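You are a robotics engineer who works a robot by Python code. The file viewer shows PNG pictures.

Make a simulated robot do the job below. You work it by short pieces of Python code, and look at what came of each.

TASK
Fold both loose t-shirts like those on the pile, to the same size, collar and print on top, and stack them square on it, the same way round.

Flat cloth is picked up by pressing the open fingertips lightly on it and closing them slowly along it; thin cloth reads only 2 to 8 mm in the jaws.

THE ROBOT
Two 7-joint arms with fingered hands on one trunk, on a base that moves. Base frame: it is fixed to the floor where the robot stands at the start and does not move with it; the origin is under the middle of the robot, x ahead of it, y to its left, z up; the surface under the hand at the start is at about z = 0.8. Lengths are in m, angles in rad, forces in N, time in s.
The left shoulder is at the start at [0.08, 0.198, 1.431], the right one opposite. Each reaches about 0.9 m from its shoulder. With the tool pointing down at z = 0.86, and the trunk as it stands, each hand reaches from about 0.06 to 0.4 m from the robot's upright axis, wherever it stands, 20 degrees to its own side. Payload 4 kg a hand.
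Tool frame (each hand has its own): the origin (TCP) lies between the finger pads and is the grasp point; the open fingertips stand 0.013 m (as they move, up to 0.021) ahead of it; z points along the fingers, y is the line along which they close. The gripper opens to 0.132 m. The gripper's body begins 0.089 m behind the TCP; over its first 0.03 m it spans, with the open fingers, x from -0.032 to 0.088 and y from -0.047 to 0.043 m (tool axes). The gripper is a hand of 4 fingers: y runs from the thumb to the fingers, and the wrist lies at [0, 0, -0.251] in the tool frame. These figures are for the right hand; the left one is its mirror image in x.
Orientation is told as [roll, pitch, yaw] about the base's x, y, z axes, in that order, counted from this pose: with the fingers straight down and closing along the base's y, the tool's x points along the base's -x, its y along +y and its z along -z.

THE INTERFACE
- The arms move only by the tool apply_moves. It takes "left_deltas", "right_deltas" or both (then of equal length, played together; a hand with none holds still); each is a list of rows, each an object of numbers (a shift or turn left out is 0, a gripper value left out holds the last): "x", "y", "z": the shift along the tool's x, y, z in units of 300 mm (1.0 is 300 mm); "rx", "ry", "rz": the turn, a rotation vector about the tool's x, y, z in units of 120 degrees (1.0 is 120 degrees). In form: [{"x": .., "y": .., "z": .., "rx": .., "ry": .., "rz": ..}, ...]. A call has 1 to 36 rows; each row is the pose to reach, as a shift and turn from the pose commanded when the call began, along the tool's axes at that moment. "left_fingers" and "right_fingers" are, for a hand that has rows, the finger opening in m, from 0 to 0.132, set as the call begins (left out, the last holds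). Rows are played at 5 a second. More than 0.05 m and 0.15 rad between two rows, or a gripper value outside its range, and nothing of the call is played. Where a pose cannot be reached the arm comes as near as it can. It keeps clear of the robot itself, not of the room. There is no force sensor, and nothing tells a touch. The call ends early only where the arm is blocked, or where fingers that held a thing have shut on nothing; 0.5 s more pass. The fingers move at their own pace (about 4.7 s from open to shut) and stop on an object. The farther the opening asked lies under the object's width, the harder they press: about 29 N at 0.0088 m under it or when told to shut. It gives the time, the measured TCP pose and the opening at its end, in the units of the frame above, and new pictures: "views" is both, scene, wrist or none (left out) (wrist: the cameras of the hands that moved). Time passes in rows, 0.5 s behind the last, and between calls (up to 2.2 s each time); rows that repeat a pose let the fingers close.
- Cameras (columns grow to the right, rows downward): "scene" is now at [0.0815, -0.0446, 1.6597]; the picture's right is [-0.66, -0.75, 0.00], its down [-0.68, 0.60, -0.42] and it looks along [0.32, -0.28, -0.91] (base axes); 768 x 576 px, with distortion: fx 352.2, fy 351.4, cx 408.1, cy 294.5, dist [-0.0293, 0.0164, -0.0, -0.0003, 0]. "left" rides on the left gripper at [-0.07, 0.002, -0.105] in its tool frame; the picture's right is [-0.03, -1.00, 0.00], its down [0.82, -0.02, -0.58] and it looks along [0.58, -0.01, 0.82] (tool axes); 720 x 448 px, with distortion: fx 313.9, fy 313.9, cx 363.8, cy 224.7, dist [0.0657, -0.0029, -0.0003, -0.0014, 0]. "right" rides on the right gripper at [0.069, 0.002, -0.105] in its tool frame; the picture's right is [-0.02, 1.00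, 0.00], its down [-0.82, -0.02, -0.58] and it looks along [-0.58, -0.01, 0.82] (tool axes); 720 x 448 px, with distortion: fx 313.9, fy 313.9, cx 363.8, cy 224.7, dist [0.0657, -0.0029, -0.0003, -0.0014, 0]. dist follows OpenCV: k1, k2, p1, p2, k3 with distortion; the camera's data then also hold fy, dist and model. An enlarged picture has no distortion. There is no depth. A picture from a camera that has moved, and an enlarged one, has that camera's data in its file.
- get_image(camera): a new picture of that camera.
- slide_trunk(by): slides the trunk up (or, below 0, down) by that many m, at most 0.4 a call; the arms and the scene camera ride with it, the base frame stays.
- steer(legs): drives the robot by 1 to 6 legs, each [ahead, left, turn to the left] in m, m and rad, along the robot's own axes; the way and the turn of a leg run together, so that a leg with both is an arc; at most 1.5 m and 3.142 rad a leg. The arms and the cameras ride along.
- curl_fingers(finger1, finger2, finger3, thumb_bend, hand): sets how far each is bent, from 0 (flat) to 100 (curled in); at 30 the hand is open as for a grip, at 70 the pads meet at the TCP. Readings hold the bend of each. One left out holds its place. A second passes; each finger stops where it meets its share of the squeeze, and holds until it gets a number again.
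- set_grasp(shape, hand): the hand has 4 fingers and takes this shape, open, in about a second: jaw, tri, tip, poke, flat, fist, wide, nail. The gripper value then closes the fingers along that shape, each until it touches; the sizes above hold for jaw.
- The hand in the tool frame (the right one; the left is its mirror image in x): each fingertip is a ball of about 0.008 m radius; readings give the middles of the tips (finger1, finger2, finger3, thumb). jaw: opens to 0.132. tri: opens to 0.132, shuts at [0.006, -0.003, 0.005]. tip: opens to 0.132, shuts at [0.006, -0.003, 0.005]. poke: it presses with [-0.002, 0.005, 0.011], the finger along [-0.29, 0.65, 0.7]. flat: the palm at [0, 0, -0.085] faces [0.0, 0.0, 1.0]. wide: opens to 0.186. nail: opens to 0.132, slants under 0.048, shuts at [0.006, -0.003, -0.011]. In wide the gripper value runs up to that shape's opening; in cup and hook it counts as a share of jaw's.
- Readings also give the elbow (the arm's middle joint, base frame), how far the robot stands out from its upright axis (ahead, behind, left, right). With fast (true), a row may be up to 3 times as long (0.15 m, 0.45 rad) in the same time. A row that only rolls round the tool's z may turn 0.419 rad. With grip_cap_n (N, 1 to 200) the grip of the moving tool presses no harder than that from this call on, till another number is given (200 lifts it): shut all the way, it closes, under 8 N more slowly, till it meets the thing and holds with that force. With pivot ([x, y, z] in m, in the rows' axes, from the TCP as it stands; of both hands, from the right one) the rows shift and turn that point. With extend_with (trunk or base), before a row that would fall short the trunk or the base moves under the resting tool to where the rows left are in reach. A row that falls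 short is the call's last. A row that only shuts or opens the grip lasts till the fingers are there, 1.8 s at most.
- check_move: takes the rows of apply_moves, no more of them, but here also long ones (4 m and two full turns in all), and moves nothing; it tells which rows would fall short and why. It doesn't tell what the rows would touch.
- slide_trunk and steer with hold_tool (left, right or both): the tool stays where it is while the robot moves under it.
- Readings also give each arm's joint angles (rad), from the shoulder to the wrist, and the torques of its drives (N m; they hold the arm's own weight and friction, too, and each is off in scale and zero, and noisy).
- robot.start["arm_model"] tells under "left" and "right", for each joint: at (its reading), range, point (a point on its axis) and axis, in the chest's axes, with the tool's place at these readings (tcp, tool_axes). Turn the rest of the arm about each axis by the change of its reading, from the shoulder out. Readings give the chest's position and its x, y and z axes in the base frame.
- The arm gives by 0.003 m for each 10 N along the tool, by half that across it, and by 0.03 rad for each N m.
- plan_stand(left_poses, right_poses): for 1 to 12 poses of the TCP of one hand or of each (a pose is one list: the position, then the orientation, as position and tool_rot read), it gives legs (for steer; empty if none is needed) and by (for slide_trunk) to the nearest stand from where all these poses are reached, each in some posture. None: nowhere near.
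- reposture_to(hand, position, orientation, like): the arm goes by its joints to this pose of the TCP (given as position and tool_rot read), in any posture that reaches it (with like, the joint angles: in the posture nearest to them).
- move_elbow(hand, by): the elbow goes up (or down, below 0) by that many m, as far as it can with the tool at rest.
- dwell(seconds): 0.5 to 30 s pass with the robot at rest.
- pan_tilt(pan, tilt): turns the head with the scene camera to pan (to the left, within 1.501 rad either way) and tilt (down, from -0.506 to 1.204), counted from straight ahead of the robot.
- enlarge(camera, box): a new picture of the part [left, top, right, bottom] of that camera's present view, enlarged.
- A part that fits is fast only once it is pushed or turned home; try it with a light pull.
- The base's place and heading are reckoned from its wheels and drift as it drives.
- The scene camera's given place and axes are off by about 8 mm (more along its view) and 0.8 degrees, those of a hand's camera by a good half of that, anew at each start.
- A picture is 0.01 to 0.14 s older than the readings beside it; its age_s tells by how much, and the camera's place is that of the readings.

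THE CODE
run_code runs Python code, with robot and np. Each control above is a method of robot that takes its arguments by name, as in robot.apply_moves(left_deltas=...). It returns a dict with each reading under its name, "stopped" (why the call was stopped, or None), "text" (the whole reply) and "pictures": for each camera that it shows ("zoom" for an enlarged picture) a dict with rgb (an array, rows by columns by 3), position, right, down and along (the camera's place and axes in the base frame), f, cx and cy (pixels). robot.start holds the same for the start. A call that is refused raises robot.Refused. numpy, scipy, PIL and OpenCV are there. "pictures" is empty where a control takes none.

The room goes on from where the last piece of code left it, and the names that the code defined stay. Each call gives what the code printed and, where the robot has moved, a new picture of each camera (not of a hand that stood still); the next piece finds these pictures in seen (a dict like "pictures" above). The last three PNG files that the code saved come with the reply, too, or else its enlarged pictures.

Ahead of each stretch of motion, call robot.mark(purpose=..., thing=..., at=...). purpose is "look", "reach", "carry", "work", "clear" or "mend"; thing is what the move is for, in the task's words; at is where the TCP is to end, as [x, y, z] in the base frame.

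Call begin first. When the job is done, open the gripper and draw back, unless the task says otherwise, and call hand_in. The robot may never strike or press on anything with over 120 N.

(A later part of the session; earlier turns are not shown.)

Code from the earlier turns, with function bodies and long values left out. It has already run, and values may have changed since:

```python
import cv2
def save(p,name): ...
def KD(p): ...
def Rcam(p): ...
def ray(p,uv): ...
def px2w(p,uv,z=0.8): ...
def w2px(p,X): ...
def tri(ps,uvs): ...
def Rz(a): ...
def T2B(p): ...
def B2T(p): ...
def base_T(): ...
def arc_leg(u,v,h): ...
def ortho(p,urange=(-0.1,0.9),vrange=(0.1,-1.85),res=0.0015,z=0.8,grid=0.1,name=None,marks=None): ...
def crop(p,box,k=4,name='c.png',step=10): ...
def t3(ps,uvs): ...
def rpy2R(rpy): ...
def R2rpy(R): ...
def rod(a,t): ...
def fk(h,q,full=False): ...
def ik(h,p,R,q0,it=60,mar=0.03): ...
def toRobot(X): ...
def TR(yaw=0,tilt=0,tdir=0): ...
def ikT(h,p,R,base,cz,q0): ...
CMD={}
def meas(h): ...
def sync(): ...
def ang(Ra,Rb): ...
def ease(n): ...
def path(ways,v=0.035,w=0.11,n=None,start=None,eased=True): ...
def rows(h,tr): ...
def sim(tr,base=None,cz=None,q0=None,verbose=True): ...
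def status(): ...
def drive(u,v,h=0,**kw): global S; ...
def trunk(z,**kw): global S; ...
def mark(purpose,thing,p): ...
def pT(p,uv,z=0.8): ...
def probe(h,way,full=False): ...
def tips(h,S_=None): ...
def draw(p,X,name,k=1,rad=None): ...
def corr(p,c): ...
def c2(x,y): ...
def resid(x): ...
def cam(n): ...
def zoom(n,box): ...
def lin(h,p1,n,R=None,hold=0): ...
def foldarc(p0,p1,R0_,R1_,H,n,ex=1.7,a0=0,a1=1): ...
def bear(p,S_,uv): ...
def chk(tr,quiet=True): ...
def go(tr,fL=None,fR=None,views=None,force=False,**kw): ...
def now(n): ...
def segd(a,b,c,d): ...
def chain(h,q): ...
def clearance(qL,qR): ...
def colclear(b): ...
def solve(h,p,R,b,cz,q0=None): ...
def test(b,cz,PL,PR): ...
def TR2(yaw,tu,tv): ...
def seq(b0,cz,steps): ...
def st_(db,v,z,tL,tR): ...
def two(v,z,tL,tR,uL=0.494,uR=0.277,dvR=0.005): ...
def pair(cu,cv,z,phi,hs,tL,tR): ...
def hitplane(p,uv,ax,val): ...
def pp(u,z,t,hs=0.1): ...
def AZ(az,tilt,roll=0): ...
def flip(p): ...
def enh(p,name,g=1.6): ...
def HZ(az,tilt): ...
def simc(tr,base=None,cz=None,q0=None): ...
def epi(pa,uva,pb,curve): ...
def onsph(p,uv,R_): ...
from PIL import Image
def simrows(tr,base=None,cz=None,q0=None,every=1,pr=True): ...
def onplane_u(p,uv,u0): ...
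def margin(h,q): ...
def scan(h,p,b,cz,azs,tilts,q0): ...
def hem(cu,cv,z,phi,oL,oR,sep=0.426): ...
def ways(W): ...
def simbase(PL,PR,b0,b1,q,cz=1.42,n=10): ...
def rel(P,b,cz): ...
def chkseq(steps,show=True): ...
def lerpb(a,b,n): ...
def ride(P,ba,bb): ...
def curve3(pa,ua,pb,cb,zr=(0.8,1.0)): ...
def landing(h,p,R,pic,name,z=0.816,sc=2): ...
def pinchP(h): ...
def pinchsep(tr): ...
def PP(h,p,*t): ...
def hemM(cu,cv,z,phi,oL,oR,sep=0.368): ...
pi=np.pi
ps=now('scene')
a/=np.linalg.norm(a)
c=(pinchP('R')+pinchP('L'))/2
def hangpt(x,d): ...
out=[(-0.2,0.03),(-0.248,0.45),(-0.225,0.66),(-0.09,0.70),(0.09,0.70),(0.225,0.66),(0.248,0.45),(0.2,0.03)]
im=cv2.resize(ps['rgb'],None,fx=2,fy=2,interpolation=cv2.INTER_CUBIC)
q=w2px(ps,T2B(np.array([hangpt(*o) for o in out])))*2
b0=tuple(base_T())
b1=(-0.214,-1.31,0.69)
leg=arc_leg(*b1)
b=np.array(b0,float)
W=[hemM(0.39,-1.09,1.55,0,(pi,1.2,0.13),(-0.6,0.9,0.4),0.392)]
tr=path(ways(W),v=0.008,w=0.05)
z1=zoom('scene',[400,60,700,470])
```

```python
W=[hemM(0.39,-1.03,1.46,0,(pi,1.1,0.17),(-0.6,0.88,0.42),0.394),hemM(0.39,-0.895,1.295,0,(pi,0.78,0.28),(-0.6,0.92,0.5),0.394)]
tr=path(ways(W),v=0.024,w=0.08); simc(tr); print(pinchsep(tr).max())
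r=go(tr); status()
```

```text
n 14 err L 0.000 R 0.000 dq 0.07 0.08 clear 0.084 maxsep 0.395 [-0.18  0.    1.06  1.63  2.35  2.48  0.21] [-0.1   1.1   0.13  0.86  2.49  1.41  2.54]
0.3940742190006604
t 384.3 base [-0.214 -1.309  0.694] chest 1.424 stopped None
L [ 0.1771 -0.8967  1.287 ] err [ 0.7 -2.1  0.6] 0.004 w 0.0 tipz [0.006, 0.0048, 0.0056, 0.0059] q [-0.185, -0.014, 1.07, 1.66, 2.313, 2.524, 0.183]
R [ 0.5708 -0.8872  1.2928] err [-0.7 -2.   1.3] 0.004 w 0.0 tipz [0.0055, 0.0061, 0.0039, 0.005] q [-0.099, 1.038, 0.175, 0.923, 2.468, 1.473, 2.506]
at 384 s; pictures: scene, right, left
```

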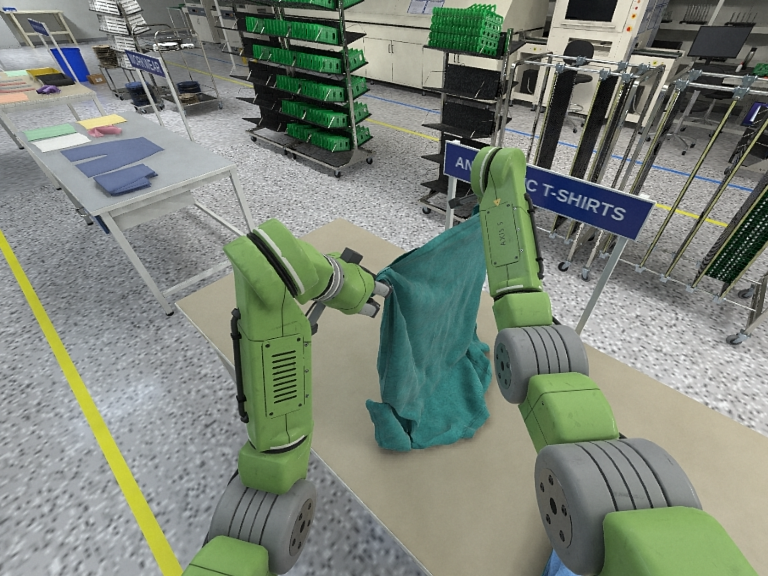

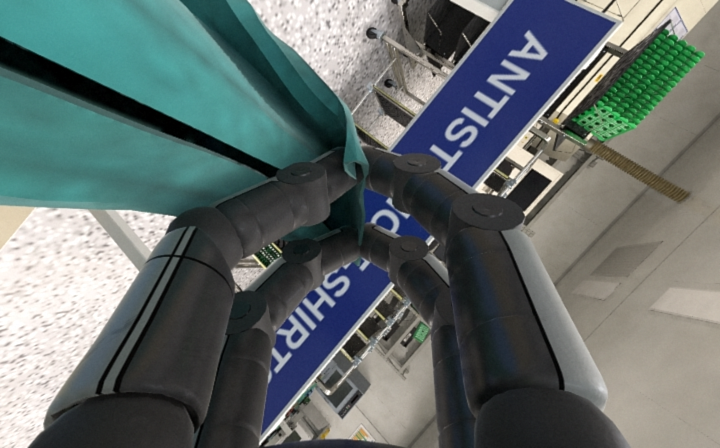

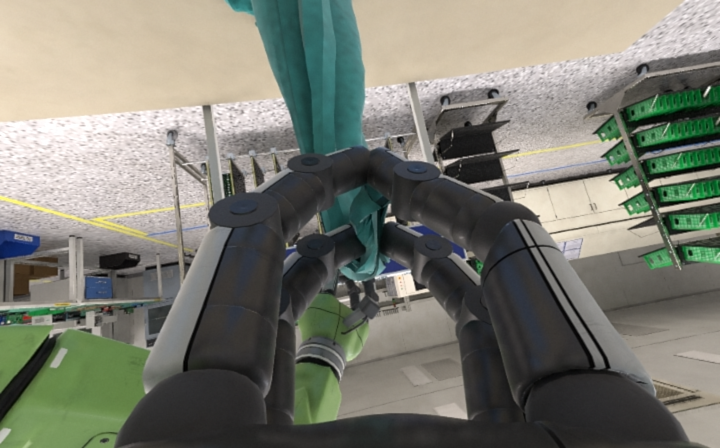

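```python
z1=zoom('scene',[350,330,520,465]); enh(z1,'/tmp/z1.png')
ps=now('scene')
for uv in [(385,449),(410,448),(445,444),(480,428),(490,415),(494,375),(368,403)]:
    print(uv,[np.ravel(pT(ps,uv,z))[:2].round(3).tolist() for z in (0.8,0.83,0.87)])
```

```text
(385, 449) [[0.134, -0.939], [0.126, -0.949], [0.114, -0.962]]
(410, 448) [[0.177, -0.985], [0.167, -0.993], [0.154, -1.004]]
(445, 444) [[0.243, -1.046], [0.231, -1.052], [0.215, -1.06]]
(480, 428) [[0.337, -1.09], [0.322, -1.094], [0.302, -1.101]]
(490, 415) [[0.386, -1.09], [0.369, -1.095], [0.347, -1.101]]
(494, 375) [[0.504, -1.032], [0.484, -1.038], [0.456, -1.047]]
(368, 403) [[0.196, -0.815], [0.185, -0.829], [0.171, -0.848]]
at 385 s; pictures: z1.png
```

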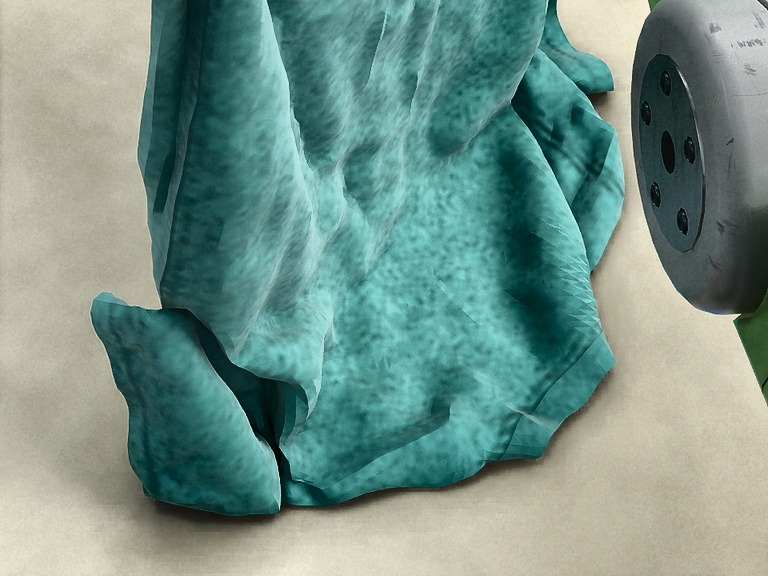

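```python
b=base_T()
mark('carry','teal t-shirt: lay it flat on the table, face down',[0.57,-0.35,0.835])
r=drive(b[0],b[1]+0.25,b[2]); status()
r=trunk(1.29); status(); print(pinchP('L'),pinchP('R'))
```

```text
t 387.8 base [-0.214 -1.058  0.697] chest 1.424 stopped None
L [ 0.1768 -0.6413  1.286 ] err [0. 0. 0.] 0.000 w 0.0 tipz [0.006, 0.0048, 0.0056, 0.0059] q [-0.185, -0.016, 1.068, 1.662, 2.313, 2.524, 0.183]
R [ 0.5704 -0.6313  1.2918] err [0. 0. 0.] 0.000 w 0.0 tipz [0.0055, 0.0061, 0.0039, 0.005] q [-0.099, 1.037, 0.176, 0.925, 2.468, 1.473, 2.506]
t 390.3 base [-0.214 -1.058  0.697] chest 1.2909 stopped None
L [ 0.1768 -0.6448  1.154 ] err [0. 0. 0.] 0.000 w 0.0 tipz [0.006, 0.0048, 0.0056, 0.0059] q [-0.185, -0.009, 1.059, 1.665, 2.311, 2.527, 0.182]
R [ 0.5702 -0.6352  1.16  ] err [0. 0. 0.] 0.000 w 0.0 tipz [0.0055, 0.0061, 0.0039, 0.005] q [-0.099, 1.04, 0.168, 0.932, 2.468, 1.473, 2.506]
[ 0.1934 -0.6452  1.1626] [ 0.5857 -0.645   1.1635]
at 390 s; pictures: scene, right, left
```

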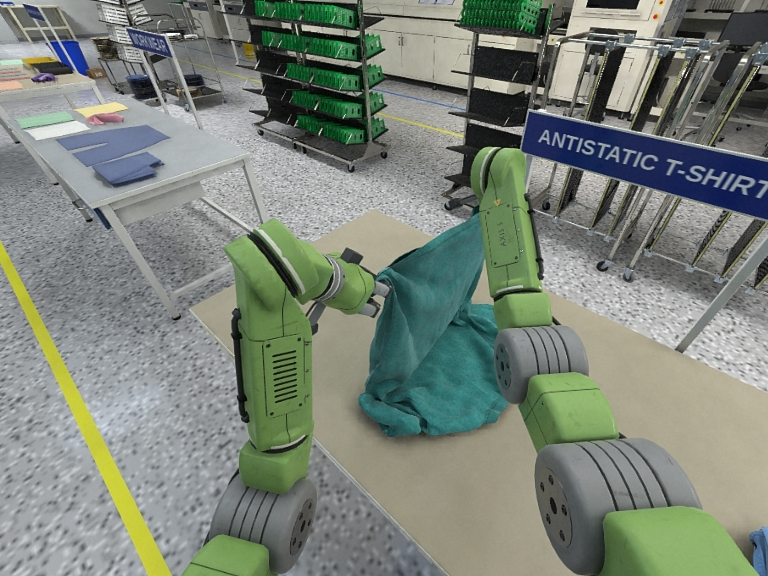

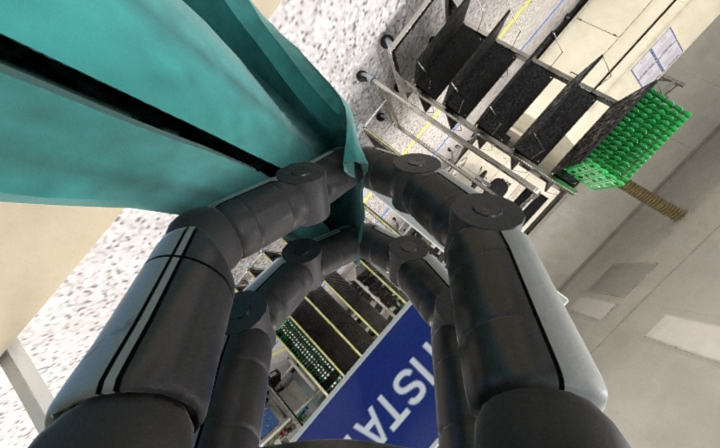

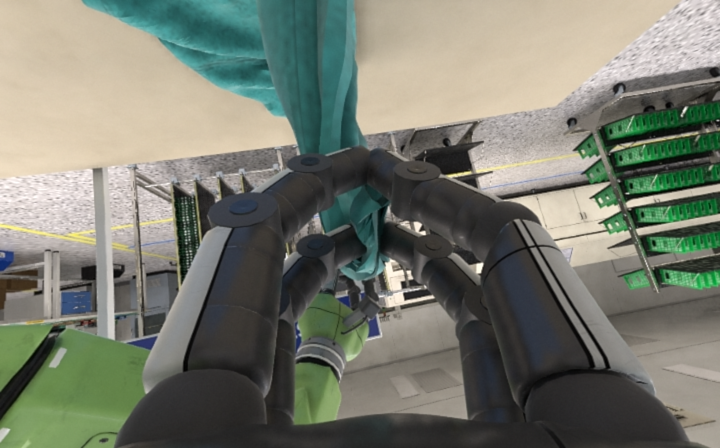

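```python
ps=now('scene')
for uv in [(497,421),(470,432),(425,434),(390,436),(470,305)]: print(uv,np.ravel(pT(ps,uv,0.81))[:2].round(3))
b2=tuple(base_T()); b3=(-0.14,-0.80,0.8); cz=1.291
cur=(CMD['L'],CMD['R'])
st=[(b,cz,cur) for b in lerpb(b2,b3,4)]
W4=[hemM(0.39,-0.535,1.055,0,(3.0,0.55,0.15),(-0.65,0.78,0.5),0.394),hemM(0.39,-0.425,0.94,0,(2.8,0.3,0.0),(-0.7,0.62,0.55),0.394),
    (PP('L',[0.193,-0.335,0.845],2.6,0.15,-0.5),PP('R',[0.587,-0.335,0.865],-0.7,0.55,0.55))]
st+=[(b3,cz,w) for w in W4]
R5=TR(-0.7,0.55,0.55); st+=[(b3,cz,(PP('L',[0.19,-0.32,0.82],2.5,0.1,-0.6),(np.array([0.625,-0.31,0.825])-R5@[0.018,0,0.005],R5)))]
chkseq(st)
```

```text
(497, 421) [ 0.303 -0.88 ]
(470, 432) [ 0.242 -0.848]
(425, 434) [ 0.175 -0.777]
(390, 436) [ 0.121 -0.722]
(470, 305) [ 0.572 -0.628]
right hand would fall short: row 7, 8 (row 7: joint 7 at its end (1 is at the shoulder); short by 0.016 m and 0.017 rad; no clear posture reaches the last pose from here; it does with the base 0.1 m ahead and 0.0 to the left and the trunk moved by -0.15; with extend_with the robot looks for a place from which the rows are in reach)
1 [-0.2  -0.99  0.72] v -0.64 z 1.15 e 0.000 0.000 clr 0.121 mar 0.29 0.41 Rwrist [ 0.62 -0.19  0.02] [-0.4 -0.1  1.1  1.7  2.2  2.6  0.2] [-0.   0.8  0.3  1.2  2.5  1.7  2.3]
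2 [-0.18 -0.93  0.75] v -0.64 z 1.15 e 0.000 0.000 clr 0.111 mar 0.24 0.43 Rwrist [ 0.55 -0.24  0.02] [-0.6 -0.3  1.2  1.8  2.   2.6  0.3] [0.1 0.6 0.4 1.4 2.4 1.9 2.2]
3 [-0.16 -0.86  0.77] v -0.64 z 1.15 e 0.000 0.000 clr 0.103 mar 0.22 0.44 Rwrist [ 0.49 -0.29  0.02] [-0.9 -0.3  1.3  1.8  1.8  2.6  0.3] [0.2 0.4 0.6 1.6 2.4 2.  2. ]
4 [-0.14 -0.8   0.8 ] v -0.64 z 1.15 e 0.000 0.000 clr 0.081 mar 0.20 0.41 Rwrist [ 0.42 -0.34  0.02] [-1.2 -0.4  1.4  1.8  1.5  2.7  0.4] [0.4 0.3 0.6 1.8 2.4 2.2 1.9]
5 [-0.14 -0.8   0.8 ] v -0.53 z 1.05 e 0.000 0.000 clr 0.115 mar 0.23 0.44 Rwrist [ 0.52 -0.27 -0.06] [-0.6 -0.4  1.1  1.8  2.1  2.6  0.2] [0.2 0.4 0.4 1.5 2.4 1.9 2.2]
6 [-0.14 -0.8   0.8 ] v -0.42 z 0.94 e 0.000 0.000 clr 0.162 mar 0.35 0.32 Rwrist [ 0.63 -0.21 -0.15] [-0.3 -0.2  0.9  1.4  2.3  2.5 -0.2] [0.  0.7 0.1 1.1 2.5 1.6 2.6]
7 [-0.14 -0.8   0.8 ] v -0.33 z 0.85 e 0.000 0.029 clr 0.187 mar 0.41 0.11 Rwrist [ 0.69 -0.15 -0.2 ] [-0.1  0.2  0.7  1.   2.5  2.3 -0.4] [-0.1  1.1 -0.1  0.5  2.7  1.1  2.9]
8 [-0.14 -0.8   0.8 ] v -0.31 z 0.82 e 0.000 0.073 clr 0.225 mar 0.40 0.12 Rwrist [ 0.68 -0.19 -0.22] [-0.1  0.2  0.6  0.9  2.5  2.2 -0.5] [-0.   1.1 -0.1  0.5  2.7  1.   2.8]
at 391 s; pictures: scene
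```

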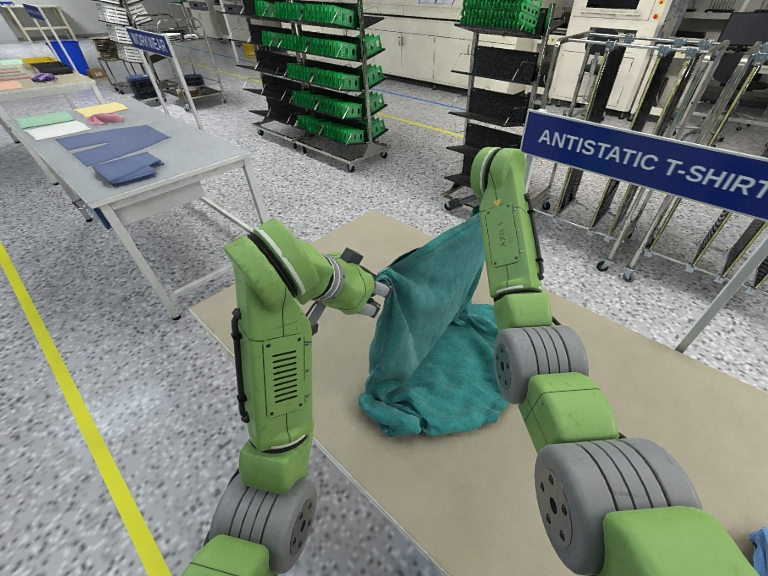

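```python
cz=1.22; b2=(b2[0],b2[1]+0.14,b2[2]); b3=(-0.12,-0.655,0.8)
cur=tuple((CMD[h][0]+[0,0.14,cz-1.291],CMD[h][1]) for h in 'LR')
st=[(b,cz,cur) for b in lerpb(b2,b3,4)]
W4=[hemM(0.39,-0.395,0.995,0,(3.0,0.55,0.15),(-0.65,0.8,0.5),0.394),hemM(0.39,-0.295,0.91,0,(2.8,0.35,0.0),(-0.7,0.7,0.55),0.394),
    (PP('L',[0.193,-0.225,0.845],2.6,0.25,-0.3),PP('R',[0.587,-0.225,0.865],-0.7,0.62,0.6))]
st+=[(b3,cz,w) for w in W4]
R5=TR(-0.6,0.62,0.6); st+=[(b3,cz,(PP('L',[0.19,-0.21,0.82],2.5,0.2,-0.4),(np.array([0.625,-0.20,0.825])-R5@[0.018,0,0.005],R5)))]
chkseq(st)
```

```text
every row is in reach
1 [-0.19 -0.85  0.72] v -0.50 z 1.08 e 0.000 0.000 clr 0.121 mar 0.28 0.42 Rwrist [ 0.61 -0.19  0.02] [-0.4 -0.1  1.1  1.7  2.1  2.6  0.2] [-0.   0.8  0.3  1.2  2.4  1.7  2.3]
2 [-0.17 -0.79  0.75] v -0.50 z 1.08 e 0.000 0.000 clr 0.113 mar 0.23 0.45 Rwrist [ 0.54 -0.24  0.02] [-0.6 -0.3  1.2  1.8  1.9  2.6  0.3] [0.1 0.6 0.5 1.4 2.4 1.9 2.2]
3 [-0.14 -0.72  0.77] v -0.50 z 1.08 e 0.000 0.000 clr 0.105 mar 0.20 0.47 Rwrist [ 0.47 -0.28  0.02] [-0.9 -0.4  1.3  1.8  1.7  2.7  0.3] [0.2 0.4 0.6 1.6 2.4 2.1 2. ]
4 [-0.12 -0.66  0.8 ] v -0.50 z 1.08 e 0.000 0.000 clr 0.080 mar 0.17 0.46 Rwrist [ 0.4  -0.32  0.02] [-1.2 -0.5  1.4  1.8  1.5  2.7  0.4] [0.4 0.2 0.7 1.8 2.4 2.2 1.8]
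5 [-0.12 -0.66  0.8 ] v -0.39 z 0.99 e 0.000 0.000 clr 0.118 mar 0.17 0.48 Rwrist [ 0.5  -0.25 -0.05] [-0.6 -0.5  1.2  1.8  2.   2.7  0.1] [0.1 0.3 0.4 1.6 2.4 2.  2.2]
6 [-0.12 -0.66  0.8 ] v -0.29 z 0.91 e 0.000 0.000 clr 0.156 mar 0.24 0.39 Rwrist [ 0.59 -0.2  -0.12] [-0.3 -0.3  1.1  1.5  2.2  2.6 -0.3] [0.  0.5 0.2 1.3 2.5 1.7 2.5]
7 [-0.12 -0.66  0.8 ] v -0.22 z 0.85 e 0.000 0.000 clr 0.191 mar 0.37 0.29 Rwrist [ 0.65 -0.16 -0.15] [-0.1 -0.1  1.   1.2  2.4  2.5 -0.5] [-0.1  0.8  0.1  1.   2.6  1.5  2.7]
8 [-0.12 -0.66  0.8 ] v -0.20 z 0.82 e 0.000 0.003 clr 0.244 mar 0.43 0.11 Rwrist [ 0.7  -0.21 -0.18] [-0.1 -0.   0.9  1.1  2.4  2.4 -0.6] [ 0.   1.3 -0.2  0.3  2.8  0.9  2.8]
at 391 s; pictures: scene
```

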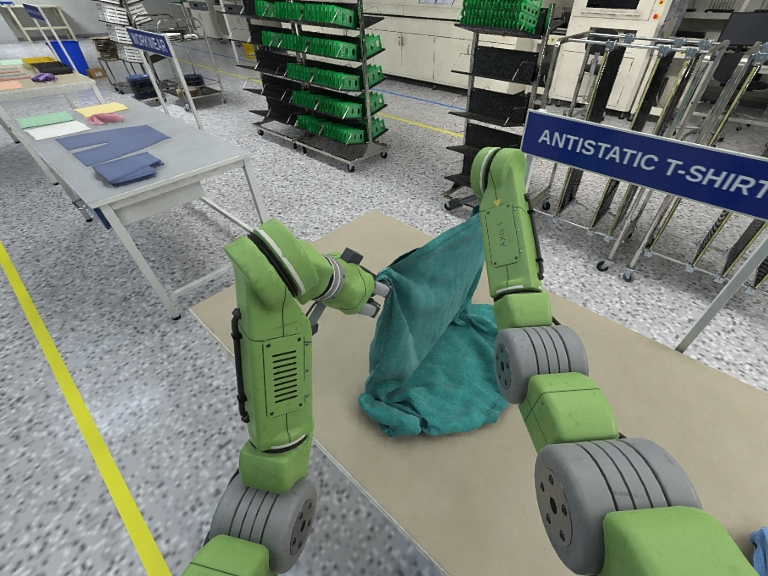

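```python
b=base_T()
mark('carry','teal t-shirt: lay it flat on the table, face down',[0.61,-0.21,0.83])
r=drive(b[0],b[1]+0.13,b[2])
r=trunk(1.225)
r=drive(-0.12,-0.665,0.8,hold_tool='both'); status(); print(pinchP('L'),pinchP('R'))
```

```text
t 400.9 base [-0.12  -0.656  0.8  ] chest 1.2255 stopped None
L [ 0.1799 -0.5072  1.0865] err [0. 0. 0.] 0.000 w 0.0 tipz [0.006, 0.0048, 0.0056, 0.0059] q [-1.208, -0.499, 1.396, 1.826, 1.487, 2.698, 0.435]
R [ 0.5722 -0.4992  1.0931] err [0. 0. 0.] 0.000 w 0.0 tipz [0.0055, 0.0061, 0.0039, 0.005] q [0.374, 0.199, 0.688, 1.829, 2.396, 2.246, 1.834]
[ 0.1965 -0.5076  1.0951] [ 0.5877 -0.5091  1.0966]
at 401 s; pictures: scene, right, left
```

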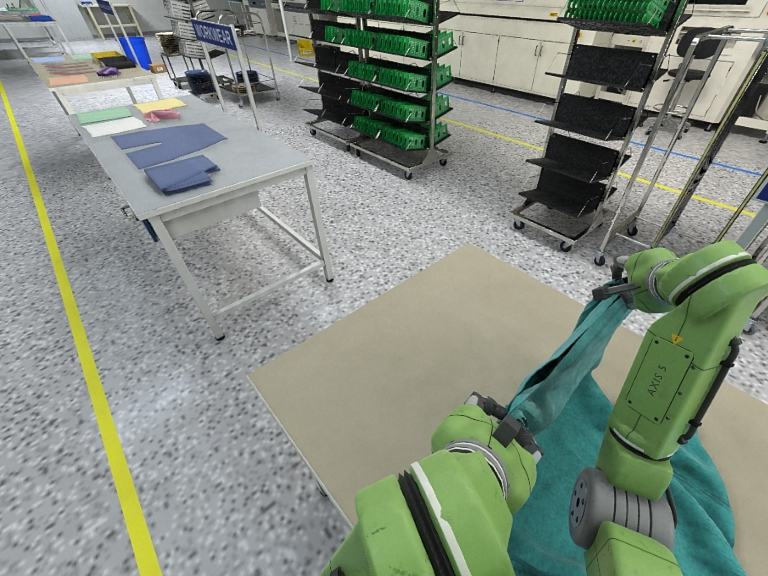

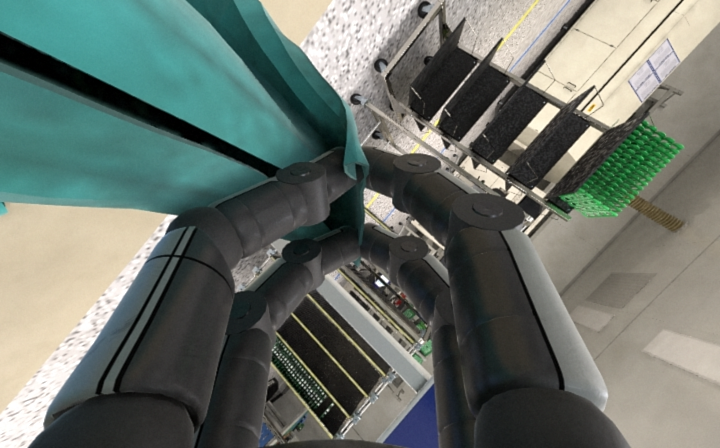

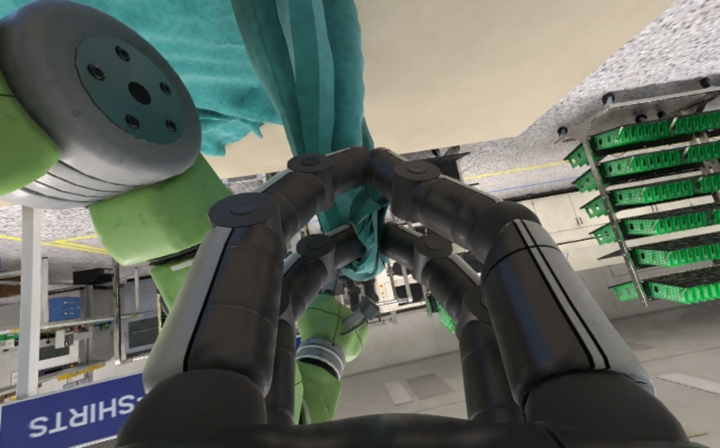

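```python
W4=[hemM(0.39,-0.395,0.995,0,(3.0,0.55,0.15),(-0.65,0.8,0.5),0.396),hemM(0.39,-0.295,0.91,0,(2.8,0.35,0.0),(-0.7,0.7,0.55),0.396),
    (PP('L',[0.191,-0.228,0.845],2.6,0.25,-0.3),PP('R',[0.587,-0.228,0.865],-0.7,0.62,0.6))]
tr=path(ways(W4),v=0.024,w=0.08); simc(tr); print(pinchsep(tr).max())
r=go(tr); status()
r=robot.pan_tilt(pan=-0.45,tilt=1.1); S=dict(r)
```

```text
n 16 err L 0.000 R 0.000 dq 0.10 0.08 clear 0.091 maxsep 0.398 [-0.12 -0.11  0.95  1.23  2.39  2.49 -0.53] [-0.06  0.8   0.06  0.96  2.56  1.46  2.72]
0.39650472884948046
t 405.6 base [-0.12  -0.656  0.8  ] chest 1.2258 stopped None
L [ 0.1758 -0.2184  0.8447] err [ 0.9  0.1 -0.8] 0.003 w 0.0 tipz [0.006, 0.0048, 0.0056, 0.0059] q [-0.112, -0.178, 1.063, 1.162, 2.429, 2.429, -0.503]
R [ 0.5734 -0.2166  0.866 ] err [ 1.8  1.  -0.3] 0.004 w 0.0 tipz [0.0055, 0.0061, 0.0039, 0.0046] q [-0.068, 0.78, 0.079, 0.984, 2.553, 1.468, 2.721]
at 407 s; pictures: scene, right, left
```

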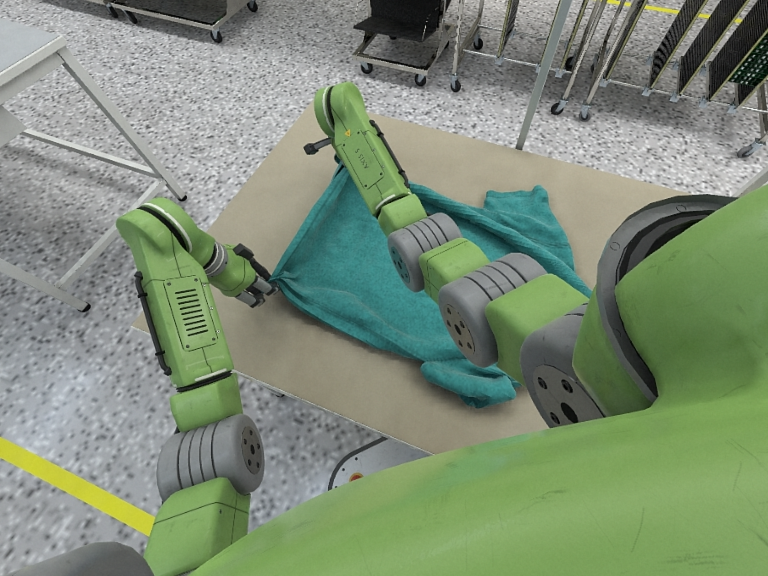

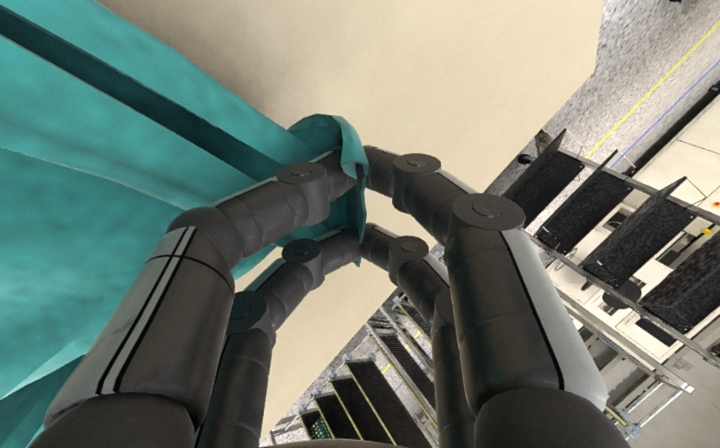

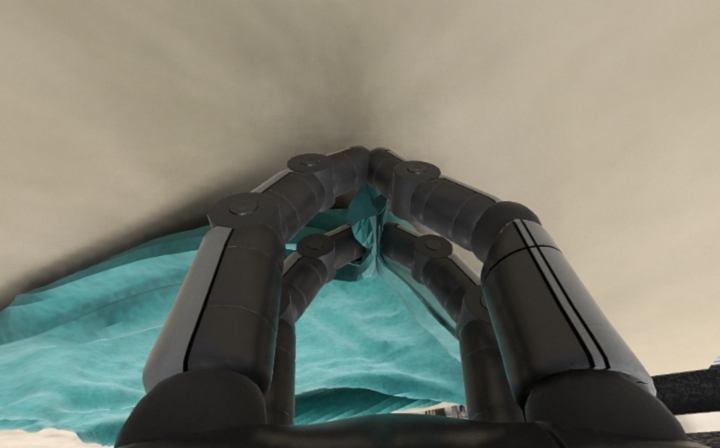

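```python
zs=zoom('scene',[240,130,620,415]); enh(zs,'/tmp/z1.png')
im=ortho(zs,(-0.05,0.82),(-0.05,-1.1),0.0011,0.806,0.1,'/tmp/o1.png')
z2=zoom('right',[230,90,430,300]); enh(z2,'/tmp/z2.png')
```

```text
at 407 s; pictures: z1.png, o1.png, z2.png
```

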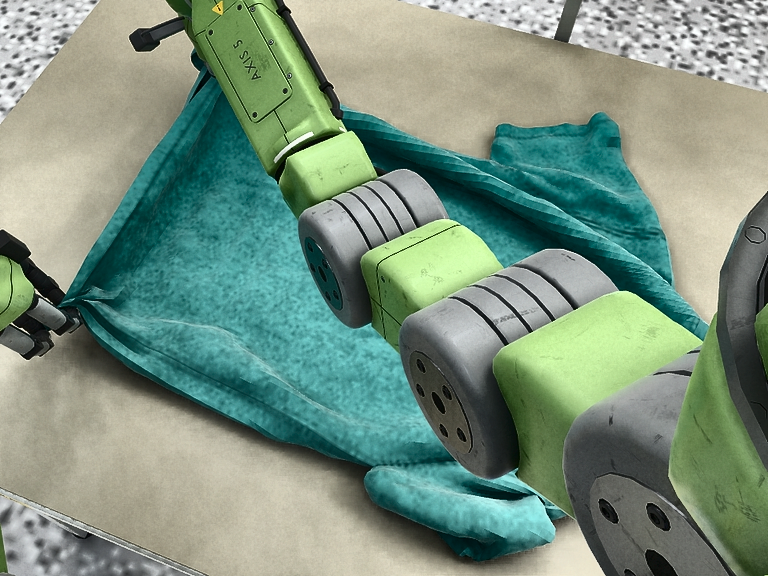

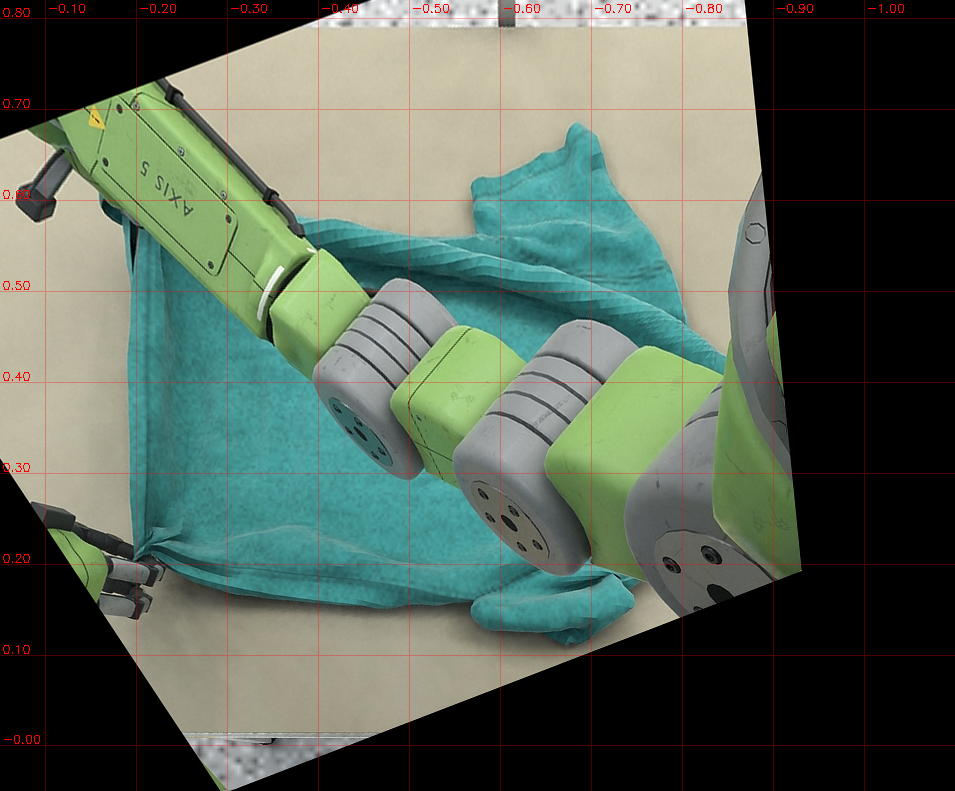

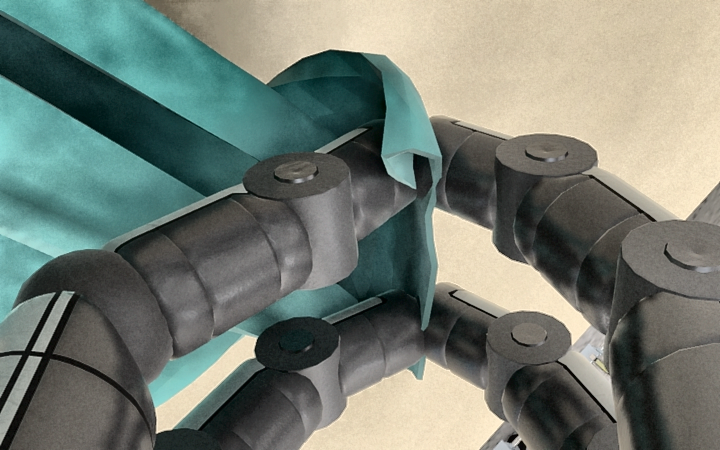

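```python
R5=TR(-0.6,0.66,0.62); P5=(np.array([0.626,-0.212,0.832])-R5@[0.018,0,0.005],R5)
W=[(PP('L',[0.186,-0.216,0.82],2.5,0.15,-0.4),P5)]
tr=path(ways(W),v=0.014,w=0.06); simc(tr); ok=chk(tr)
if ok:
    mark('work','teal t-shirt: draw the far hem corner out flat',P5[0])
    r=robot.curl_fingers(finger1=100,thumb_bend=100,finger2=58,finger3=58,hand='right'); S=dict(r); print(S['right_fingertips'],S['right_bend'],r['stopped'])
    z2=zoom('right',[230,90,480,300]); enh(z2,'/tmp/z2.png')
```

```text
n 6 err L 0.000 R 0.000 dq 0.03 0.08 clear 0.198 maxsep 0.467 [-0.13 -0.09  1.03  1.02  2.36  2.41 -0.61] [ 0.03  1.04 -0.1   0.63  2.74  1.08  2.69]
[[0.0182, 0.0127, 0.0032], [-0.0178, 0.0296, 0.0066], [-0.0179, -0.0282, 0.0045], [0.0189, 0.0032, -0.0019]] [68.0, 57.0, 58.0, 75.0] None
at 409 s; pictures: scene, z2.png
```

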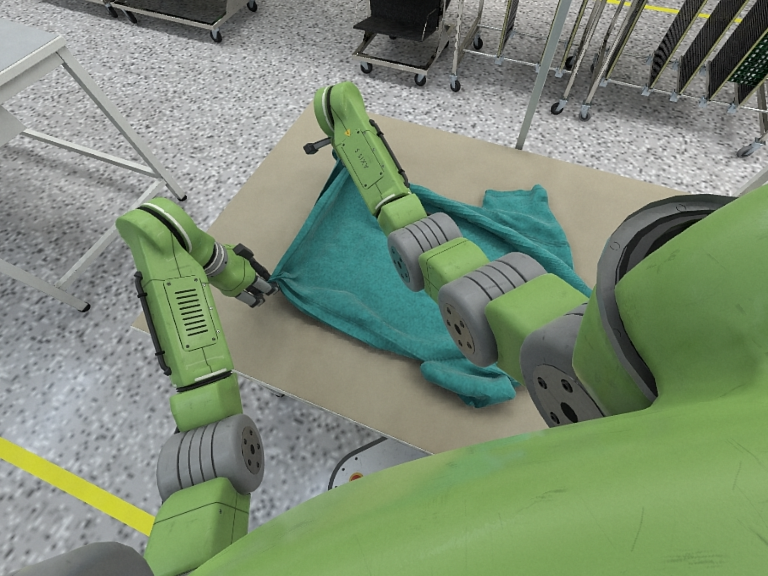

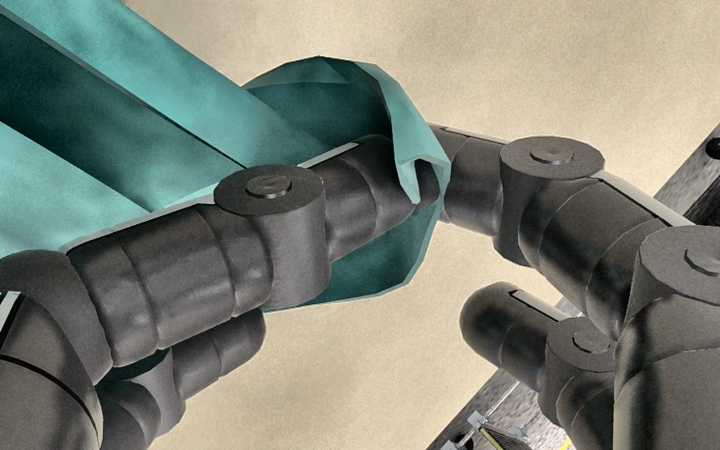

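```python
r=go(tr); status()
zs=zoom('scene',[240,130,620,415]); enh(zs,'/tmp/z1.png')
```

```text
t 413.0 base [-0.12  -0.656  0.8  ] chest 1.2257 stopped None
L [ 0.1733 -0.2048  0.8226] err [2.2 0.2 0.3] 0.005 w 0.0 tipz [0.006, 0.0048, 0.0056, 0.0059] q [-0.126, -0.103, 1.042, 1.028, 2.36, 2.421, -0.618]
R [ 0.6366 -0.2228  0.8384] err [-0.7  1.9 -1.3] 0.005 w 0.0 tipz [-0.0053, 0.0066, 0.0049, -0.0102] q [0.023, 0.998, -0.07, 0.684, 2.723, 1.126, 2.674]
at 414 s; pictures: scene, right, left, z1.png
```

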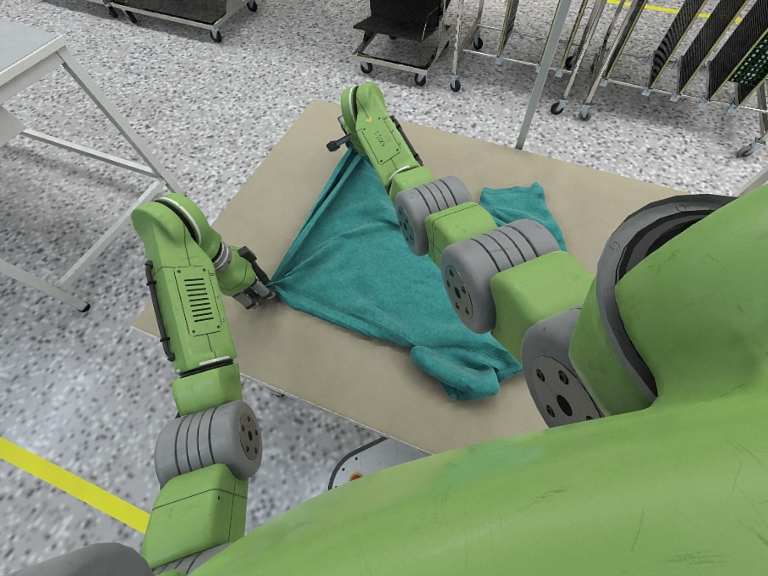

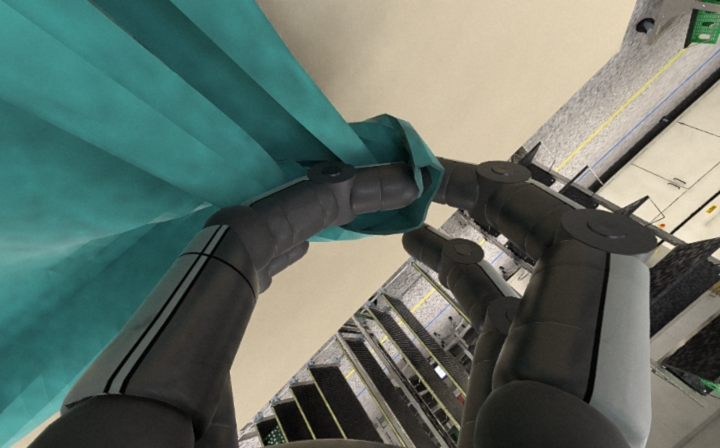

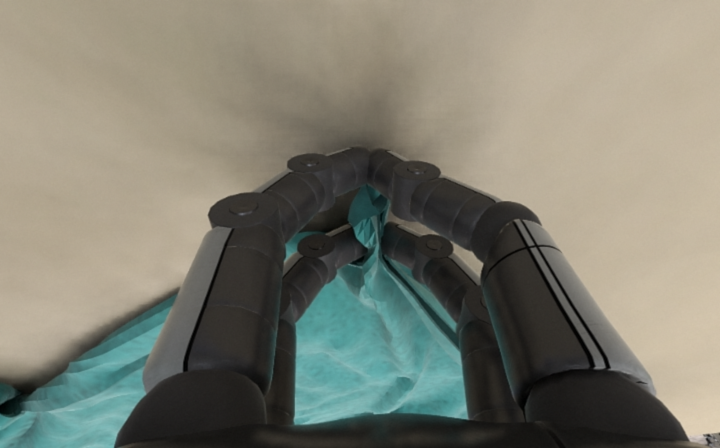

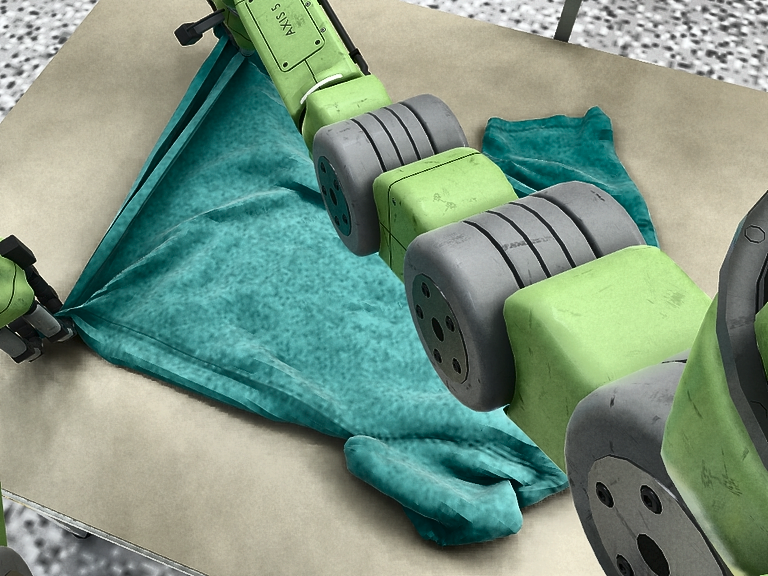

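```python
pL,RL=CMD['L']; pR,RR=CMD['R']
yR=RR[:,1].copy(); yR[2]=0; yR/=np.linalg.norm(yR)
tr={'L':lin('L',pL+[0,0,0.001],4),'R':lin('R',pR+0.008*yR+[-0.004,0,0.004],4)}
mark('clear','teal t-shirt',[0.55,-0.5,1.0])
r=go(tr,fL=0.04,fR=0.04); status()
WL=[(pL+[-0.004,0.004,0.04],RL),([0.15,-0.22,0.92],TR(2.4,0.15,0))]
WR=[(CMD['R'][0]+[-0.008,-0.004,0.035],RR),([0.60,-0.27,0.94],TR(-0.3,0.55,0.6))]
r=go(path({'L':WL,'R':WR},v=0.02,w=0.1)); status()
zs=zoom('scene',[240,130,620,415]); enh(zs,'/tmp/z1.png')
```

```text
t 415.5 base [-0.12  -0.656  0.8  ] chest 1.2258 stopped None
L [ 0.1714 -0.205   0.8221] err [ 0.4 -0.  -1.2] 0.006 w 0.0404 tipz [0.0047, 0.0048, 0.0051, 0.0055] q [-0.122, -0.108, 1.044, 1.03, 2.358, 2.423, -0.623]
R [ 0.638  -0.2169  0.8444] err [0.7 0.8 0.7] 0.001 w 0.04 tipz [0.0049, 0.0052, 0.0047, 0.0044] q [0.016, 1.035, -0.082, 0.646, 2.719, 1.108, 2.693]
t 417.7 base [-0.12  -0.656  0.8  ] chest 1.2282 stopped None
L [ 0.1512 -0.2191  0.9197] err [ 1.2  0.9 -0.3] 0.005 w 0.0402 tipz [0.0047, 0.0048, 0.0051, 0.0055] q [-0.145, -0.312, 1.501, 0.941, 2.126, 2.662, -0.894]
R [ 0.6001 -0.2705  0.9402] err [ 0.1 -0.5  0.2] 0.004 w 0.04 tipz [0.0049, 0.0052, 0.0047, 0.0044] q [0.037, 0.803, 0.169, 1.084, 2.48, 1.824, 2.042]
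at 418 s; pictures: scene, right, left, z1.png
```

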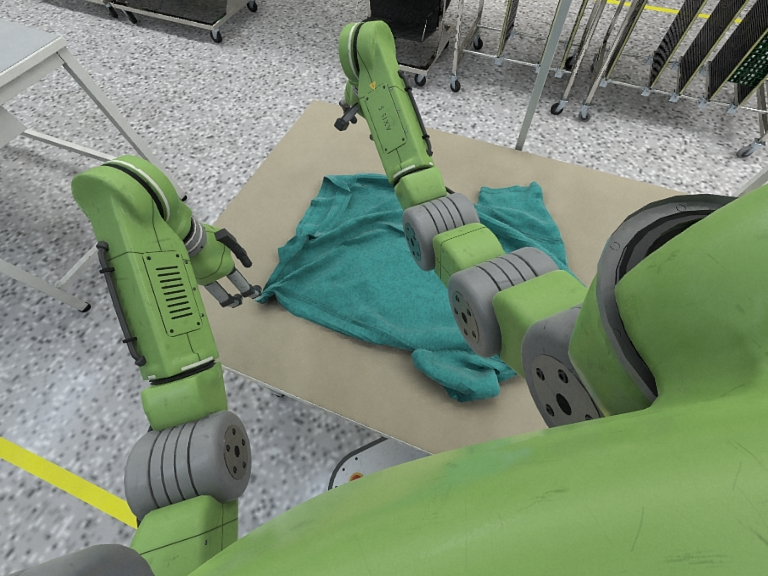

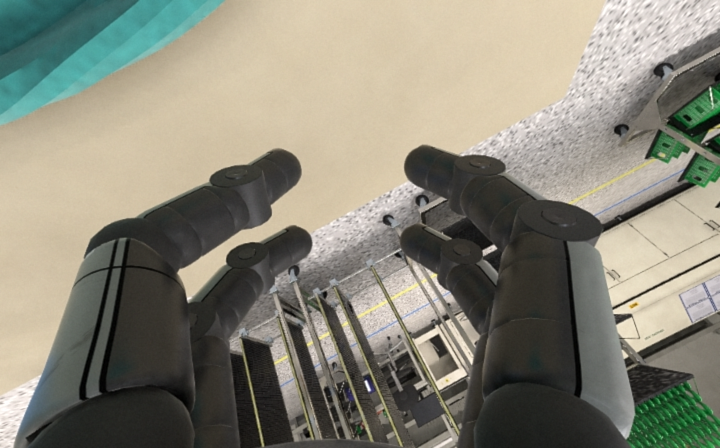

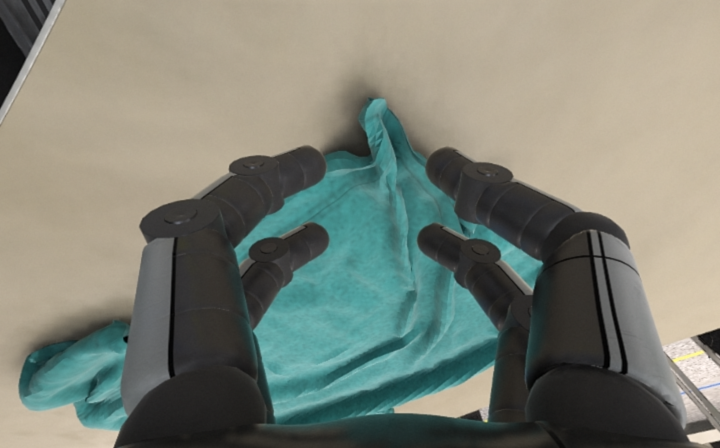

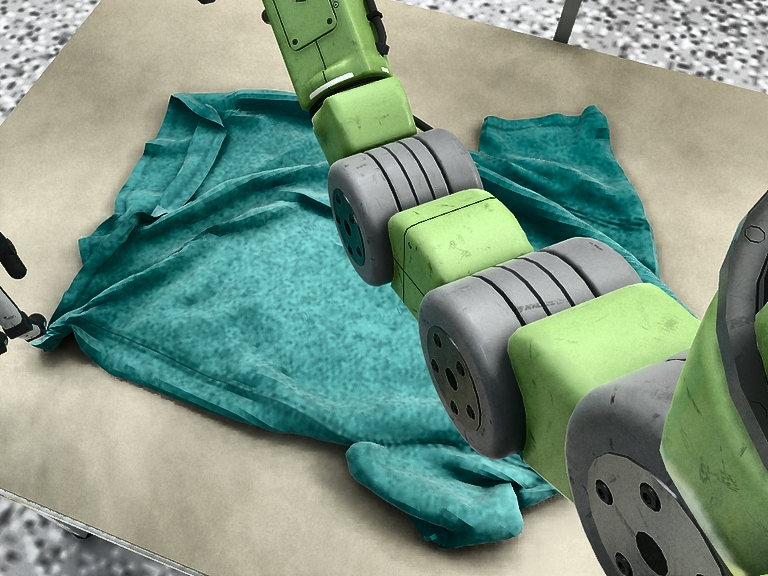

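```python
zn=zoom('scene',[400,325,540,415]); enh(zn,'/tmp/z1.png')
zf=zoom('scene',[460,170,600,300]); enh(zf,'/tmp/z2.png')
im=ortho(zs,(-0.05,0.82),(-0.05,-1.1),0.0011,0.806,0.1,'/tmp/o1.png')
```

```text
at 418 s; pictures: z1.png, z2.png, o1.png
```

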